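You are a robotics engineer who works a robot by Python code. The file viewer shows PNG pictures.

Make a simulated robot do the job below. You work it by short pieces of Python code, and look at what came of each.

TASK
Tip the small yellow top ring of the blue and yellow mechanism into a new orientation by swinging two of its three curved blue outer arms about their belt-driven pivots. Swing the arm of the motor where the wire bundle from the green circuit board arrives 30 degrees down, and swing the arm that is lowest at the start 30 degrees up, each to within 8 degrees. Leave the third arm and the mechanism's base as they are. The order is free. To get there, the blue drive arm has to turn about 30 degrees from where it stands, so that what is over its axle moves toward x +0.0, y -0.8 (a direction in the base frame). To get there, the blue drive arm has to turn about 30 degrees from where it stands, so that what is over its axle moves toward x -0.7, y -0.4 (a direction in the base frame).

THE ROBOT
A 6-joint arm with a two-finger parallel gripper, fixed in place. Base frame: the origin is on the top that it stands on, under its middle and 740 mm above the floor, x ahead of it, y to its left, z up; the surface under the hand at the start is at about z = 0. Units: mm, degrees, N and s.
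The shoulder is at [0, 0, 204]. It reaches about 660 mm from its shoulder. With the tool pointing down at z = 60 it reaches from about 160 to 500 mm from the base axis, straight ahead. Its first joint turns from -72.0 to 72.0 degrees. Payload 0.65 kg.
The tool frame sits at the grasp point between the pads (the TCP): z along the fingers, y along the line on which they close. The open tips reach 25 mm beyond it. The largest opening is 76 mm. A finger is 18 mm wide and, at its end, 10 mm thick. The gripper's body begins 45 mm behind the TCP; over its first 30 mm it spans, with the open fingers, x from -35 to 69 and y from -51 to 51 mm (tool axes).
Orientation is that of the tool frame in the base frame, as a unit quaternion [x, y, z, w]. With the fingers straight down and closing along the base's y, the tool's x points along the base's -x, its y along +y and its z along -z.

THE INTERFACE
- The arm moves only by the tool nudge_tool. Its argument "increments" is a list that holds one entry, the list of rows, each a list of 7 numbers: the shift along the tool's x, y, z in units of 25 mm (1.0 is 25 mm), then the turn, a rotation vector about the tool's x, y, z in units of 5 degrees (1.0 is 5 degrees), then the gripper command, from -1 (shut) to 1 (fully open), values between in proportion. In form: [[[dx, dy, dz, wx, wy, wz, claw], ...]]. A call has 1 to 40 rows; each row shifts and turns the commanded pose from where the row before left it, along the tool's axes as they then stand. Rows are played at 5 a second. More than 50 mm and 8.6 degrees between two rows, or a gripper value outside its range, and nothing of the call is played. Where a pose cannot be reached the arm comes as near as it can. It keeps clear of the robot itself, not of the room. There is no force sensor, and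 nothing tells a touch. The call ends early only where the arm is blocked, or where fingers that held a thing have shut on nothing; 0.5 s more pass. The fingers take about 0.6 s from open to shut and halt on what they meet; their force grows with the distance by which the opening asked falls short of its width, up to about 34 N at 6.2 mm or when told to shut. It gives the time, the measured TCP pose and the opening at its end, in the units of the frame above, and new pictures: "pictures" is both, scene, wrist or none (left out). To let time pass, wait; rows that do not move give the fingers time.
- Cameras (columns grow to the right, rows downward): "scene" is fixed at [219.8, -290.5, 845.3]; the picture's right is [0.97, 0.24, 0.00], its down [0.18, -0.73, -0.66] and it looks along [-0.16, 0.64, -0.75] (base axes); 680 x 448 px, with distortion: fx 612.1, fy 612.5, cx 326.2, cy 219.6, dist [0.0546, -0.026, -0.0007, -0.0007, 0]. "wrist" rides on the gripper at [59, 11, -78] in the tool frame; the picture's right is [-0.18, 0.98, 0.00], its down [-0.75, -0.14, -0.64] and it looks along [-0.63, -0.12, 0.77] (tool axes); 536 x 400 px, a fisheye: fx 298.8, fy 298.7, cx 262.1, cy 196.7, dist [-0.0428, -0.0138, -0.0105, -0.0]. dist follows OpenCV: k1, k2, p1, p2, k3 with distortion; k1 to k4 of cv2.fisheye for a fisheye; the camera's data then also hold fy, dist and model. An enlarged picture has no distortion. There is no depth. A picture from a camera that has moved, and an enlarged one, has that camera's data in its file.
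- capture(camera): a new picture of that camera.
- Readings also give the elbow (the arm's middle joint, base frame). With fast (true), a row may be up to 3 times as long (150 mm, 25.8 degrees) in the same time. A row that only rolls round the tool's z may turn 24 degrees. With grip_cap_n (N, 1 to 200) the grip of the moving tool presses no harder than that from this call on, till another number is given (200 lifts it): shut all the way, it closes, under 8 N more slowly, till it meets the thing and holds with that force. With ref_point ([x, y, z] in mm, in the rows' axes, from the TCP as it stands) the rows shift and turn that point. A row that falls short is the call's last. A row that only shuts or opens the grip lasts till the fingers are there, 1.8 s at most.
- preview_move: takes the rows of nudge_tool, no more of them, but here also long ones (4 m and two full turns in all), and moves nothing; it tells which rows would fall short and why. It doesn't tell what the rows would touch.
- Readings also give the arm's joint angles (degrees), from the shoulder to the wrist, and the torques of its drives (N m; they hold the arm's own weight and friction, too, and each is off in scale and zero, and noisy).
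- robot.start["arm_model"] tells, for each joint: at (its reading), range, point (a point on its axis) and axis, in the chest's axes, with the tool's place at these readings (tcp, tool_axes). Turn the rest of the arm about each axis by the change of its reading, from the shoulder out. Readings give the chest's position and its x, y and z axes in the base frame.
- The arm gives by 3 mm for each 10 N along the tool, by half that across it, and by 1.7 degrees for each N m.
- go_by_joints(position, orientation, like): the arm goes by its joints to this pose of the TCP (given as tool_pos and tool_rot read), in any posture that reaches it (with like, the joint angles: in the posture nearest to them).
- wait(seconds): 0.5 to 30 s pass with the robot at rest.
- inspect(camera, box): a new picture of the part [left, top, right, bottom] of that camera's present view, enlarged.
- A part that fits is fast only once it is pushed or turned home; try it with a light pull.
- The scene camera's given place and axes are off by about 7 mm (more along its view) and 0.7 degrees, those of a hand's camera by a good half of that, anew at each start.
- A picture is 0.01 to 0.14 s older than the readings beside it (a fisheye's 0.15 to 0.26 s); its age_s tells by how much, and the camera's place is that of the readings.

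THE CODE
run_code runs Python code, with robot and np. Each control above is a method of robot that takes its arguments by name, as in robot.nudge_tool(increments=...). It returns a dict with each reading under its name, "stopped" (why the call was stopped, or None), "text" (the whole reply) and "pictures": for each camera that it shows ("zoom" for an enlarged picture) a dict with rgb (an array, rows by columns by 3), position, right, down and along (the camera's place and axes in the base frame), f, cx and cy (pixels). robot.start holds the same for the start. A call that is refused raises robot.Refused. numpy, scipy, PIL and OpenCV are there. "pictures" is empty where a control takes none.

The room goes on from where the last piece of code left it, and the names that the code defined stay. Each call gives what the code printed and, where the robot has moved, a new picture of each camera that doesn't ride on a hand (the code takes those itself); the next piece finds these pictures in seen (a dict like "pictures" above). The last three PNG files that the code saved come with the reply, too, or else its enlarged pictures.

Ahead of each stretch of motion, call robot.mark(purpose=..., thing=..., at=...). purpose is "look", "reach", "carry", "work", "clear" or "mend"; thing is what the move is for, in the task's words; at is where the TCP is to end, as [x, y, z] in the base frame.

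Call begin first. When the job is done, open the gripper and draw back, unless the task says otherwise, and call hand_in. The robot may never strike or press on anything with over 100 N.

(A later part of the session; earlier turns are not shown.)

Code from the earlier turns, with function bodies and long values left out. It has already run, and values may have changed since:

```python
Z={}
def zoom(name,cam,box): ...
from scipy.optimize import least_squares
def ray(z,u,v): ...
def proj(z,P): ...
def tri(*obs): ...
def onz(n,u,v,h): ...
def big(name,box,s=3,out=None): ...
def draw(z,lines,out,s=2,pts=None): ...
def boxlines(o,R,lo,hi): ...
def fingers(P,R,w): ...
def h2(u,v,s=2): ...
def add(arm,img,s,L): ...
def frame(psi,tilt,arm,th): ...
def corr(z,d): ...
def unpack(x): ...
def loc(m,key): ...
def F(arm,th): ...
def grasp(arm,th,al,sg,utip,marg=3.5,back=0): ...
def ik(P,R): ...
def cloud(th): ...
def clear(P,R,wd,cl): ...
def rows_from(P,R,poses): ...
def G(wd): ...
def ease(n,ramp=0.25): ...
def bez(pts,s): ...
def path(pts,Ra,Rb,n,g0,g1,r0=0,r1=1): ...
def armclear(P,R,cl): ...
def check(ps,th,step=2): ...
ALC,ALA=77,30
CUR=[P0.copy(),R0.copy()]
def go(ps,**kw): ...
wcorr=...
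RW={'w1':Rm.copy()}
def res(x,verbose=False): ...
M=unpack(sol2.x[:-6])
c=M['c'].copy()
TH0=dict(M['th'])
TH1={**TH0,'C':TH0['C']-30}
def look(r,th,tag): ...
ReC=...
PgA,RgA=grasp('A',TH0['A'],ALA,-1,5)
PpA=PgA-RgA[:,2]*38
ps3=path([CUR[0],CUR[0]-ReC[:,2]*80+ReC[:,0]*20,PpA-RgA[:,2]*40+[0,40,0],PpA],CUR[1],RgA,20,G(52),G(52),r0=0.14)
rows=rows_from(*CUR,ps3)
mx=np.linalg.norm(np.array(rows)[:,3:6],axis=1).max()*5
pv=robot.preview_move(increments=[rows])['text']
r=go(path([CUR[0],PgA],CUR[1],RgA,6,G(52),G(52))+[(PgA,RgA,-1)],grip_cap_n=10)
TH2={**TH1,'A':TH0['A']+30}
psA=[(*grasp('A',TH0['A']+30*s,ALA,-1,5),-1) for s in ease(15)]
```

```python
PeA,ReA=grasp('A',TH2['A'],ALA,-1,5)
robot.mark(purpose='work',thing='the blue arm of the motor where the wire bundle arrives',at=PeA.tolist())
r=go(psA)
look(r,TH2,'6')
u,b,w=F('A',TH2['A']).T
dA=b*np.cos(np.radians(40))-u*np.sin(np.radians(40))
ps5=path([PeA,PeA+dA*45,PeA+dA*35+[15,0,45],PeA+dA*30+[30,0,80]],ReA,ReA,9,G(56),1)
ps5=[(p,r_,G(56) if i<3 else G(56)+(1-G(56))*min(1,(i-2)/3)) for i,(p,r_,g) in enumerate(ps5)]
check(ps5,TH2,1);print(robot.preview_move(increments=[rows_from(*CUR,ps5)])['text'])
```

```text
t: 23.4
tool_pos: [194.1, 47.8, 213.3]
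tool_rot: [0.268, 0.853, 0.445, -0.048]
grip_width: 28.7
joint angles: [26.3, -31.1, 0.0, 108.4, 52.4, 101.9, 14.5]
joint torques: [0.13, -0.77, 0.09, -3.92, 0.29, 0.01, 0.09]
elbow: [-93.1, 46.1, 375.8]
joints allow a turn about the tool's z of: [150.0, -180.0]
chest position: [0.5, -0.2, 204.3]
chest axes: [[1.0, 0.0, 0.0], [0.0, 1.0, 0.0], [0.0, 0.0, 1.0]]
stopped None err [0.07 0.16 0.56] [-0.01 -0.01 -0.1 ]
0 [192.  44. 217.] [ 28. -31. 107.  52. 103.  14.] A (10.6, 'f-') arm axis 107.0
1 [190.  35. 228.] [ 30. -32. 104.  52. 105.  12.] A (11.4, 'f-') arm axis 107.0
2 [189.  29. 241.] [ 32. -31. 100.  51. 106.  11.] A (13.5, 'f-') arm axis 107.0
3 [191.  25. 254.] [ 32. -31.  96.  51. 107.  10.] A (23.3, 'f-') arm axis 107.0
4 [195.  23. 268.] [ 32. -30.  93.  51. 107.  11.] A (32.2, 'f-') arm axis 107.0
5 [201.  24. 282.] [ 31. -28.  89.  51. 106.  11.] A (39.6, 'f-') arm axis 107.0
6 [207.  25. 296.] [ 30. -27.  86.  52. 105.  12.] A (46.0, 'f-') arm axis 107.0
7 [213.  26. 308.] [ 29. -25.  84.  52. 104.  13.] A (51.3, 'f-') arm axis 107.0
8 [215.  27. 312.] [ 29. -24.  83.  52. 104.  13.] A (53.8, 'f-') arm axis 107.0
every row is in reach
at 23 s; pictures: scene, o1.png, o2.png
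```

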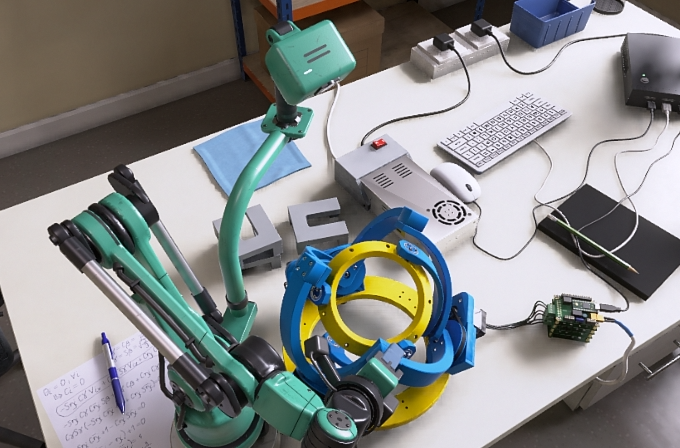

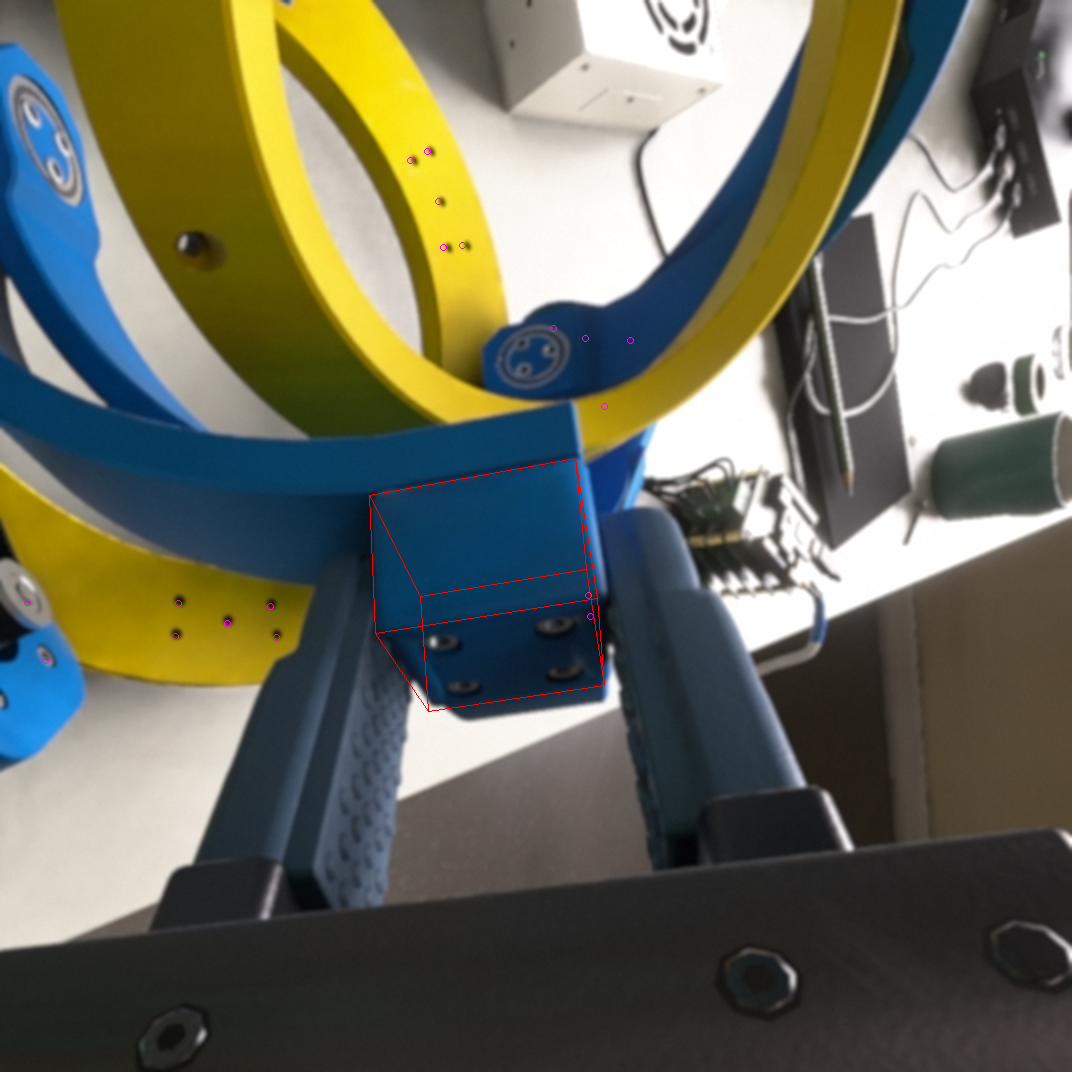

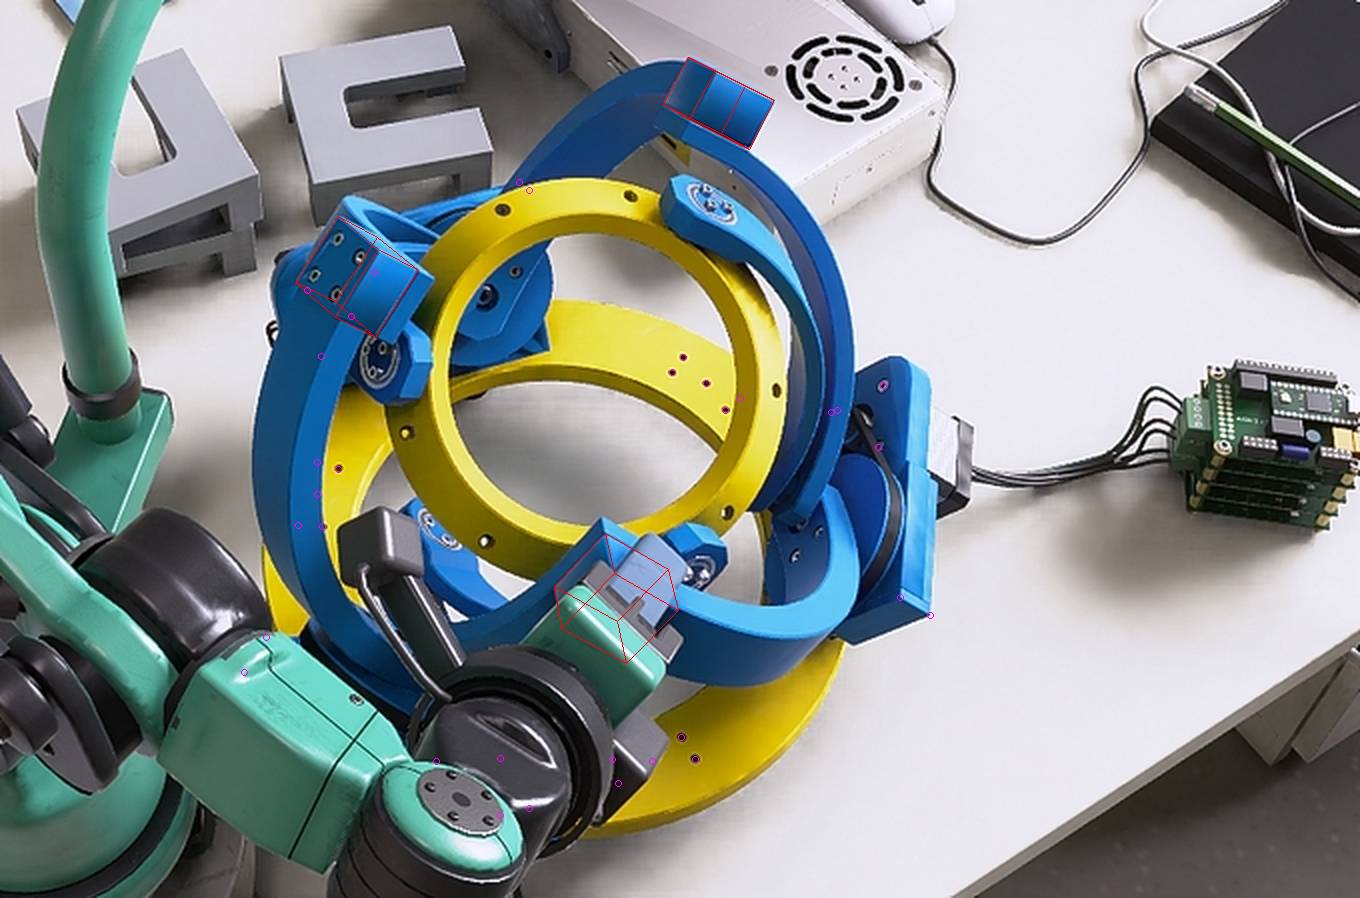

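```python
robot.mark(purpose='clear',thing='the blue arm of the motor where the wire bundle arrives',at=ps5[-1][0].tolist())
r=go([(CUR[0],CUR[1],G(56))]+ps5)
look(r,TH2,'7')
```

```text
t: 26.2
tool_pos: [215.6, 26.3, 312.1]
tool_rot: [0.268, 0.853, 0.445, -0.048]
grip_width: 75.5
joint angles: [28.7, -24.5, 0.0, 82.4, 51.8, 103.9, 12.8]
joint torques: [0.0, -2.45, 0.1, -3.94, 0.59, 0.05, 0.03]
elbow: [-72.4, 39.3, 387.3]
joints allow a turn about the tool's z of: [160.0, -180.0]
chest position: [0.5, -0.2, 204.3]
chest axes: [[1.0, 0.0, 0.0], [0.0, 1.0, 0.0], [0.0, 0.0, 1.0]]
stopped None err [ 0.6  -0.28 -0.02] [-0.01 -0.01 -0.1 ]
at 26 s; pictures: scene, o1.png, o2.png
```

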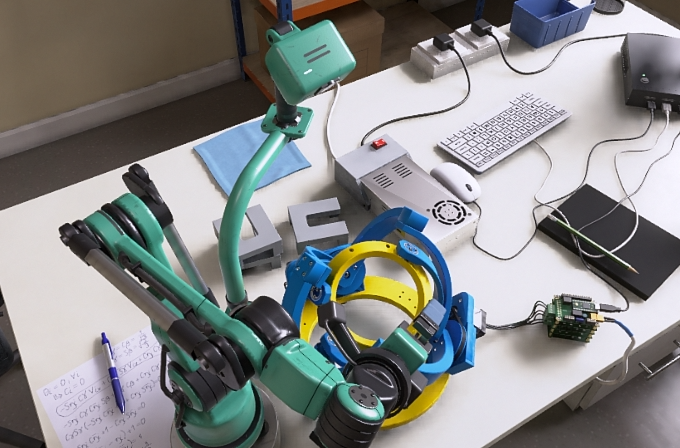

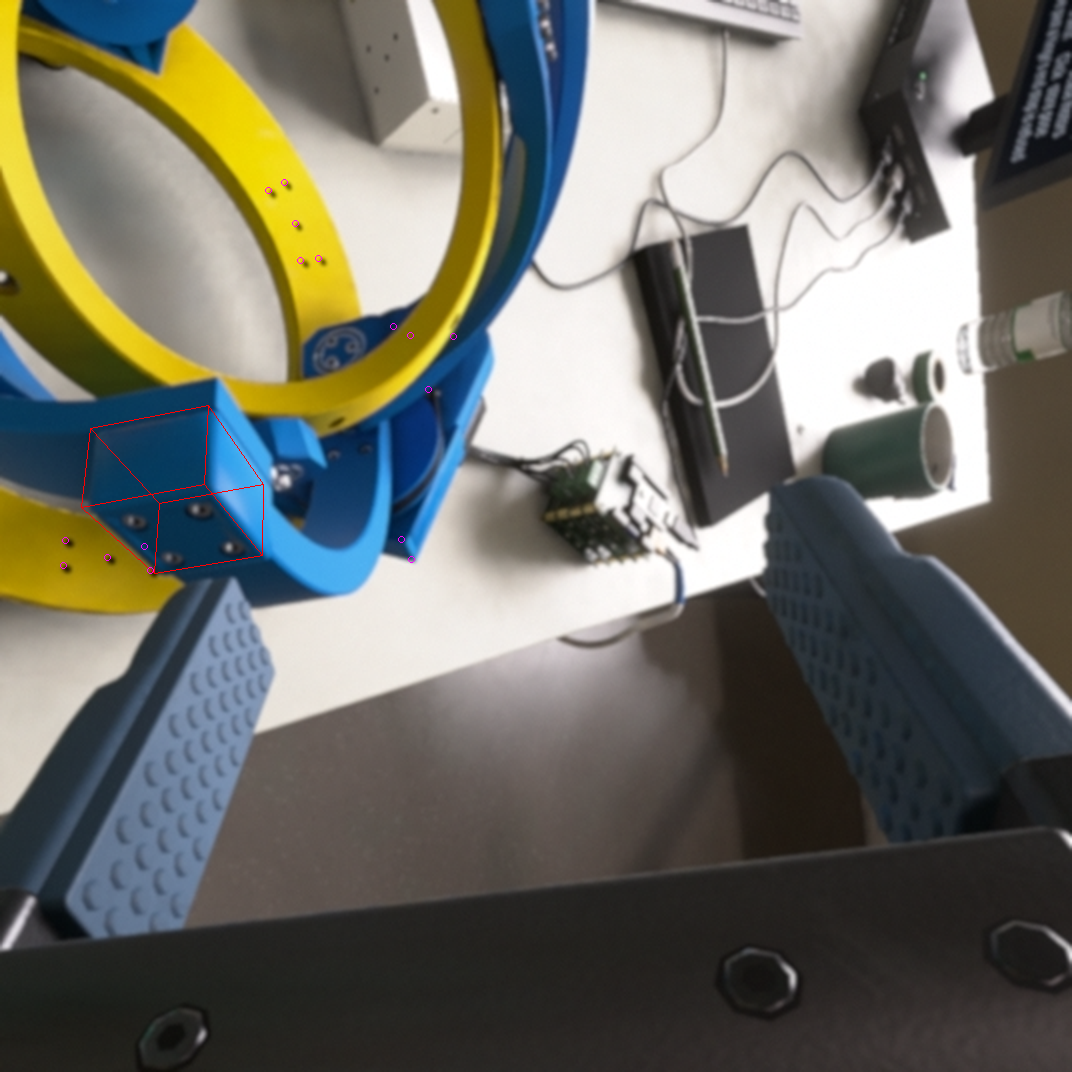

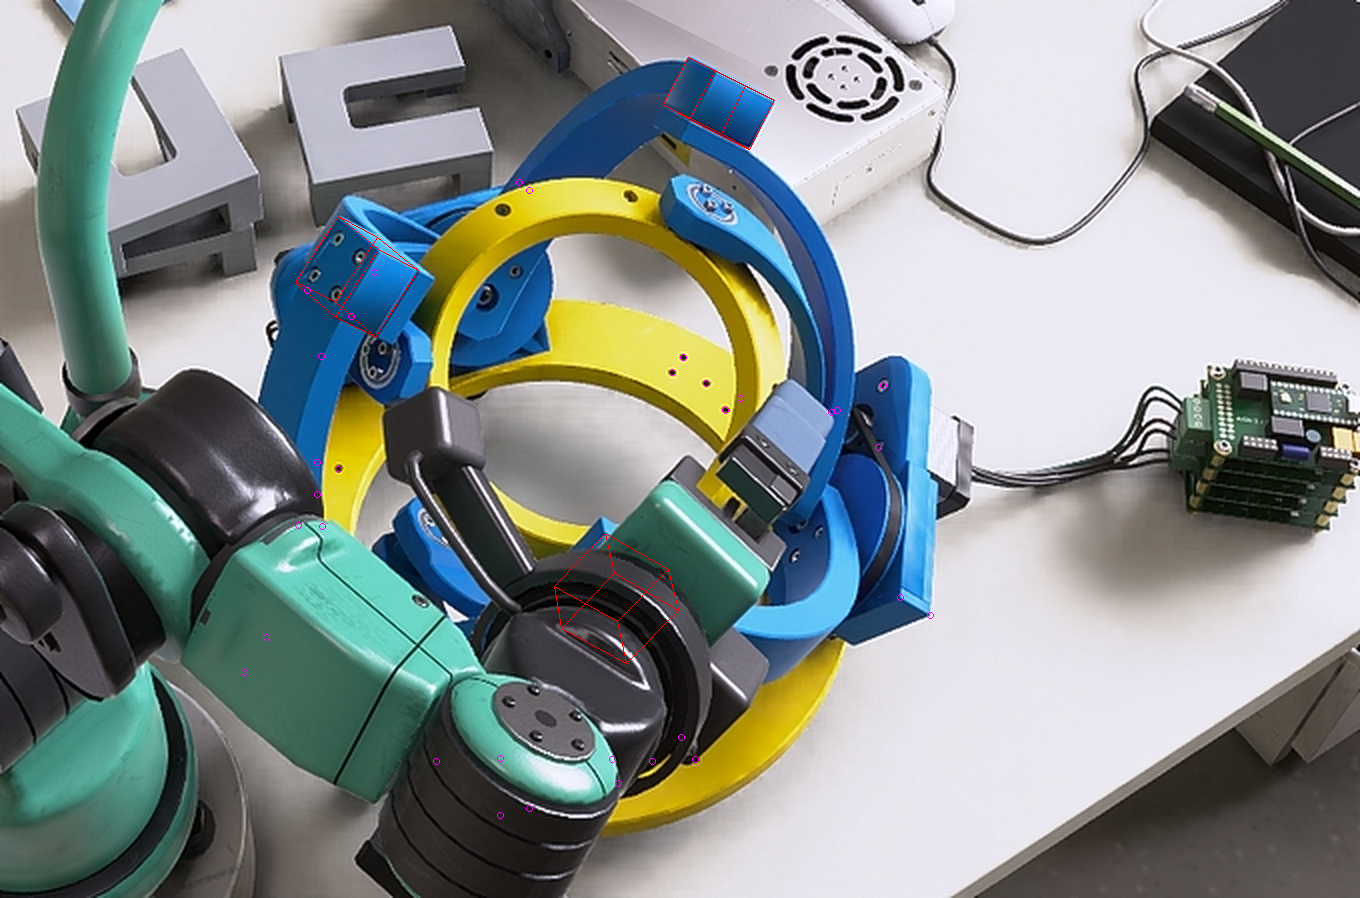

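```python
def fit(arm,z,L):
    s=least_squares(lambda x:np.concatenate([proj(z,c+F(arm,x[0])@loc(M,k))[0]-h2(*uv) for k,uv in L]),[TH0[arm]]);print(arm,'change (+ is down)',round(s.x[0]-TH0[arm],1),'px residual',np.abs(s.fun).max().round(1))
fit('A',wcorr(Z['w7'],RW['w7']),[((-1,'s',1),(134,521)),((-1,'s',-1),(200,510)),((1,'s',1),(171,558)),((1,'s',-1),(232,547))])
zs=corr(Z['s7'],M['ds'])
fit('B',zs,[((-1,'s',1),(338,239)),((-1,'s',-1),(360,257)),((1,'s',1),(315,275)),((1,'s',-1),(336,294))])
fit('C',zs,[((-1,3,-1),(688,58)),((-1,3,1),(774,101)),((-1,2,1),(750,148)),((-1,2,-1),(665,105))])
```

```text
A change (+ is down) 29.3 px residual 2.3
B change (+ is down) 0.0 px residual 0.2
C change (+ is down) -32.8 px residual 6.3
at 26 s; pictures: none, as the robot has not moved
```

```python
z=corr(zoom('s8','scene',[365,195,455,255]),M['ds'])
for k in [(a,l,b) for a in(1,-1) for l in(1,2,3) for b in(1,-1)]: print(k,(proj(z,c+F('C',TH2['C'])@loc(M,k))[0]+.5)*2-.5,(proj(zs,c+F('C',TH2['C'])@loc(M,k))[0]+.5)*2-.5)
draw(z,[(c+F('C',TH2['C'])@loc(M,(-1,l,b)),'red') for l in(1,2,3) for b in(1,-1)],'o1.png')
```

```text
s8 (449, 680, 3) 4588.0 -287.5 184.1
(1, 1, 1) [692.22 581.49] [711.01 153.64]
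(1, 1, -1) [444.16 458.03] [653.02 124.78]
(1, 2, 1) [737.01 495.57] [721.48 133.56]
(1, 2, -1) [489.24 371.13] [663.56 104.47]
(1, 3, 1) [841.79 294.58] [745.97  86.57]
(1, 3, -1) [594.67 167.85] [688.21  56.95]
(-1, 1, 1) [810.29 650.85] [738.61 169.86]
(-1, 1, -1) [555.42 524.11] [679.03 140.23]
(-1, 2, 1) [856.62 562.21] [749.44 149.14]
(-1, 2, -1) [602.05 434.43] [689.93 119.27]
(-1, 3, 1) [964.99 354.86] [774.78 100.66]
(-1, 3, -1) [711.13 224.63] [715.43  70.22]
at 26 s; pictures: s8.png, o1.png
```

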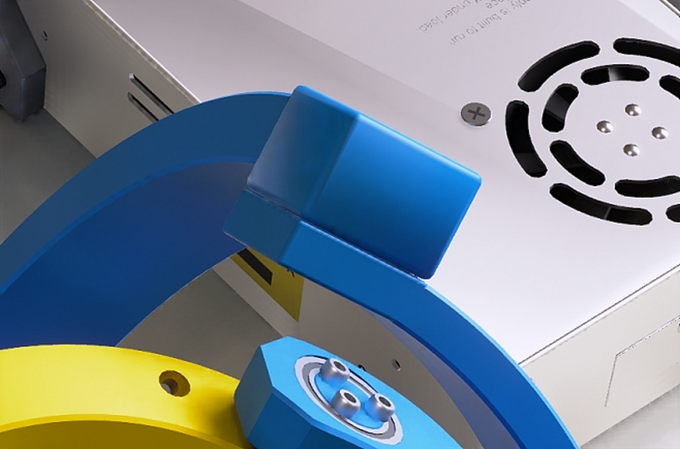

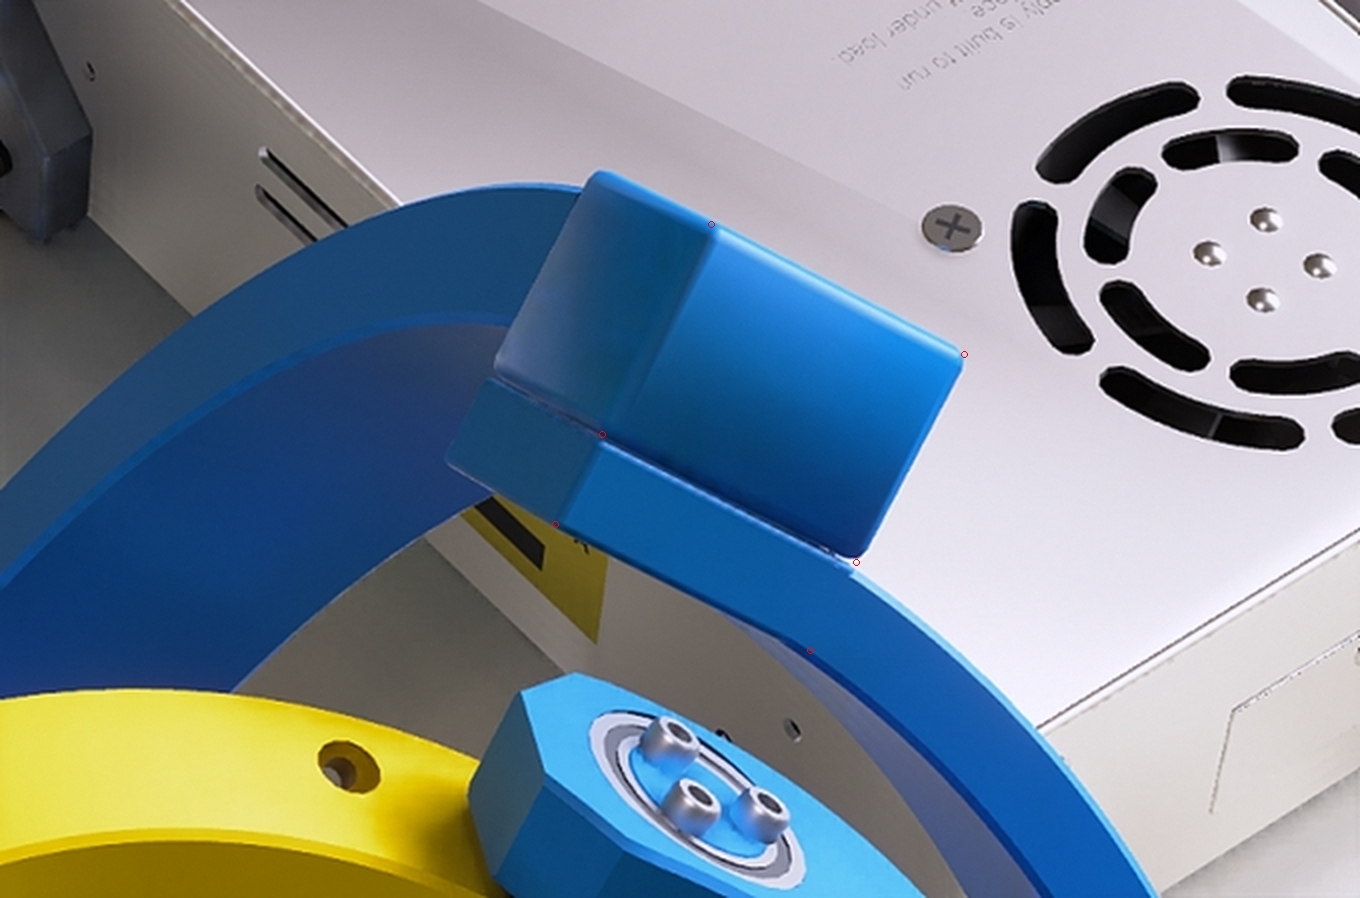

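Request:
hand_in()

```text
Handed in.
```

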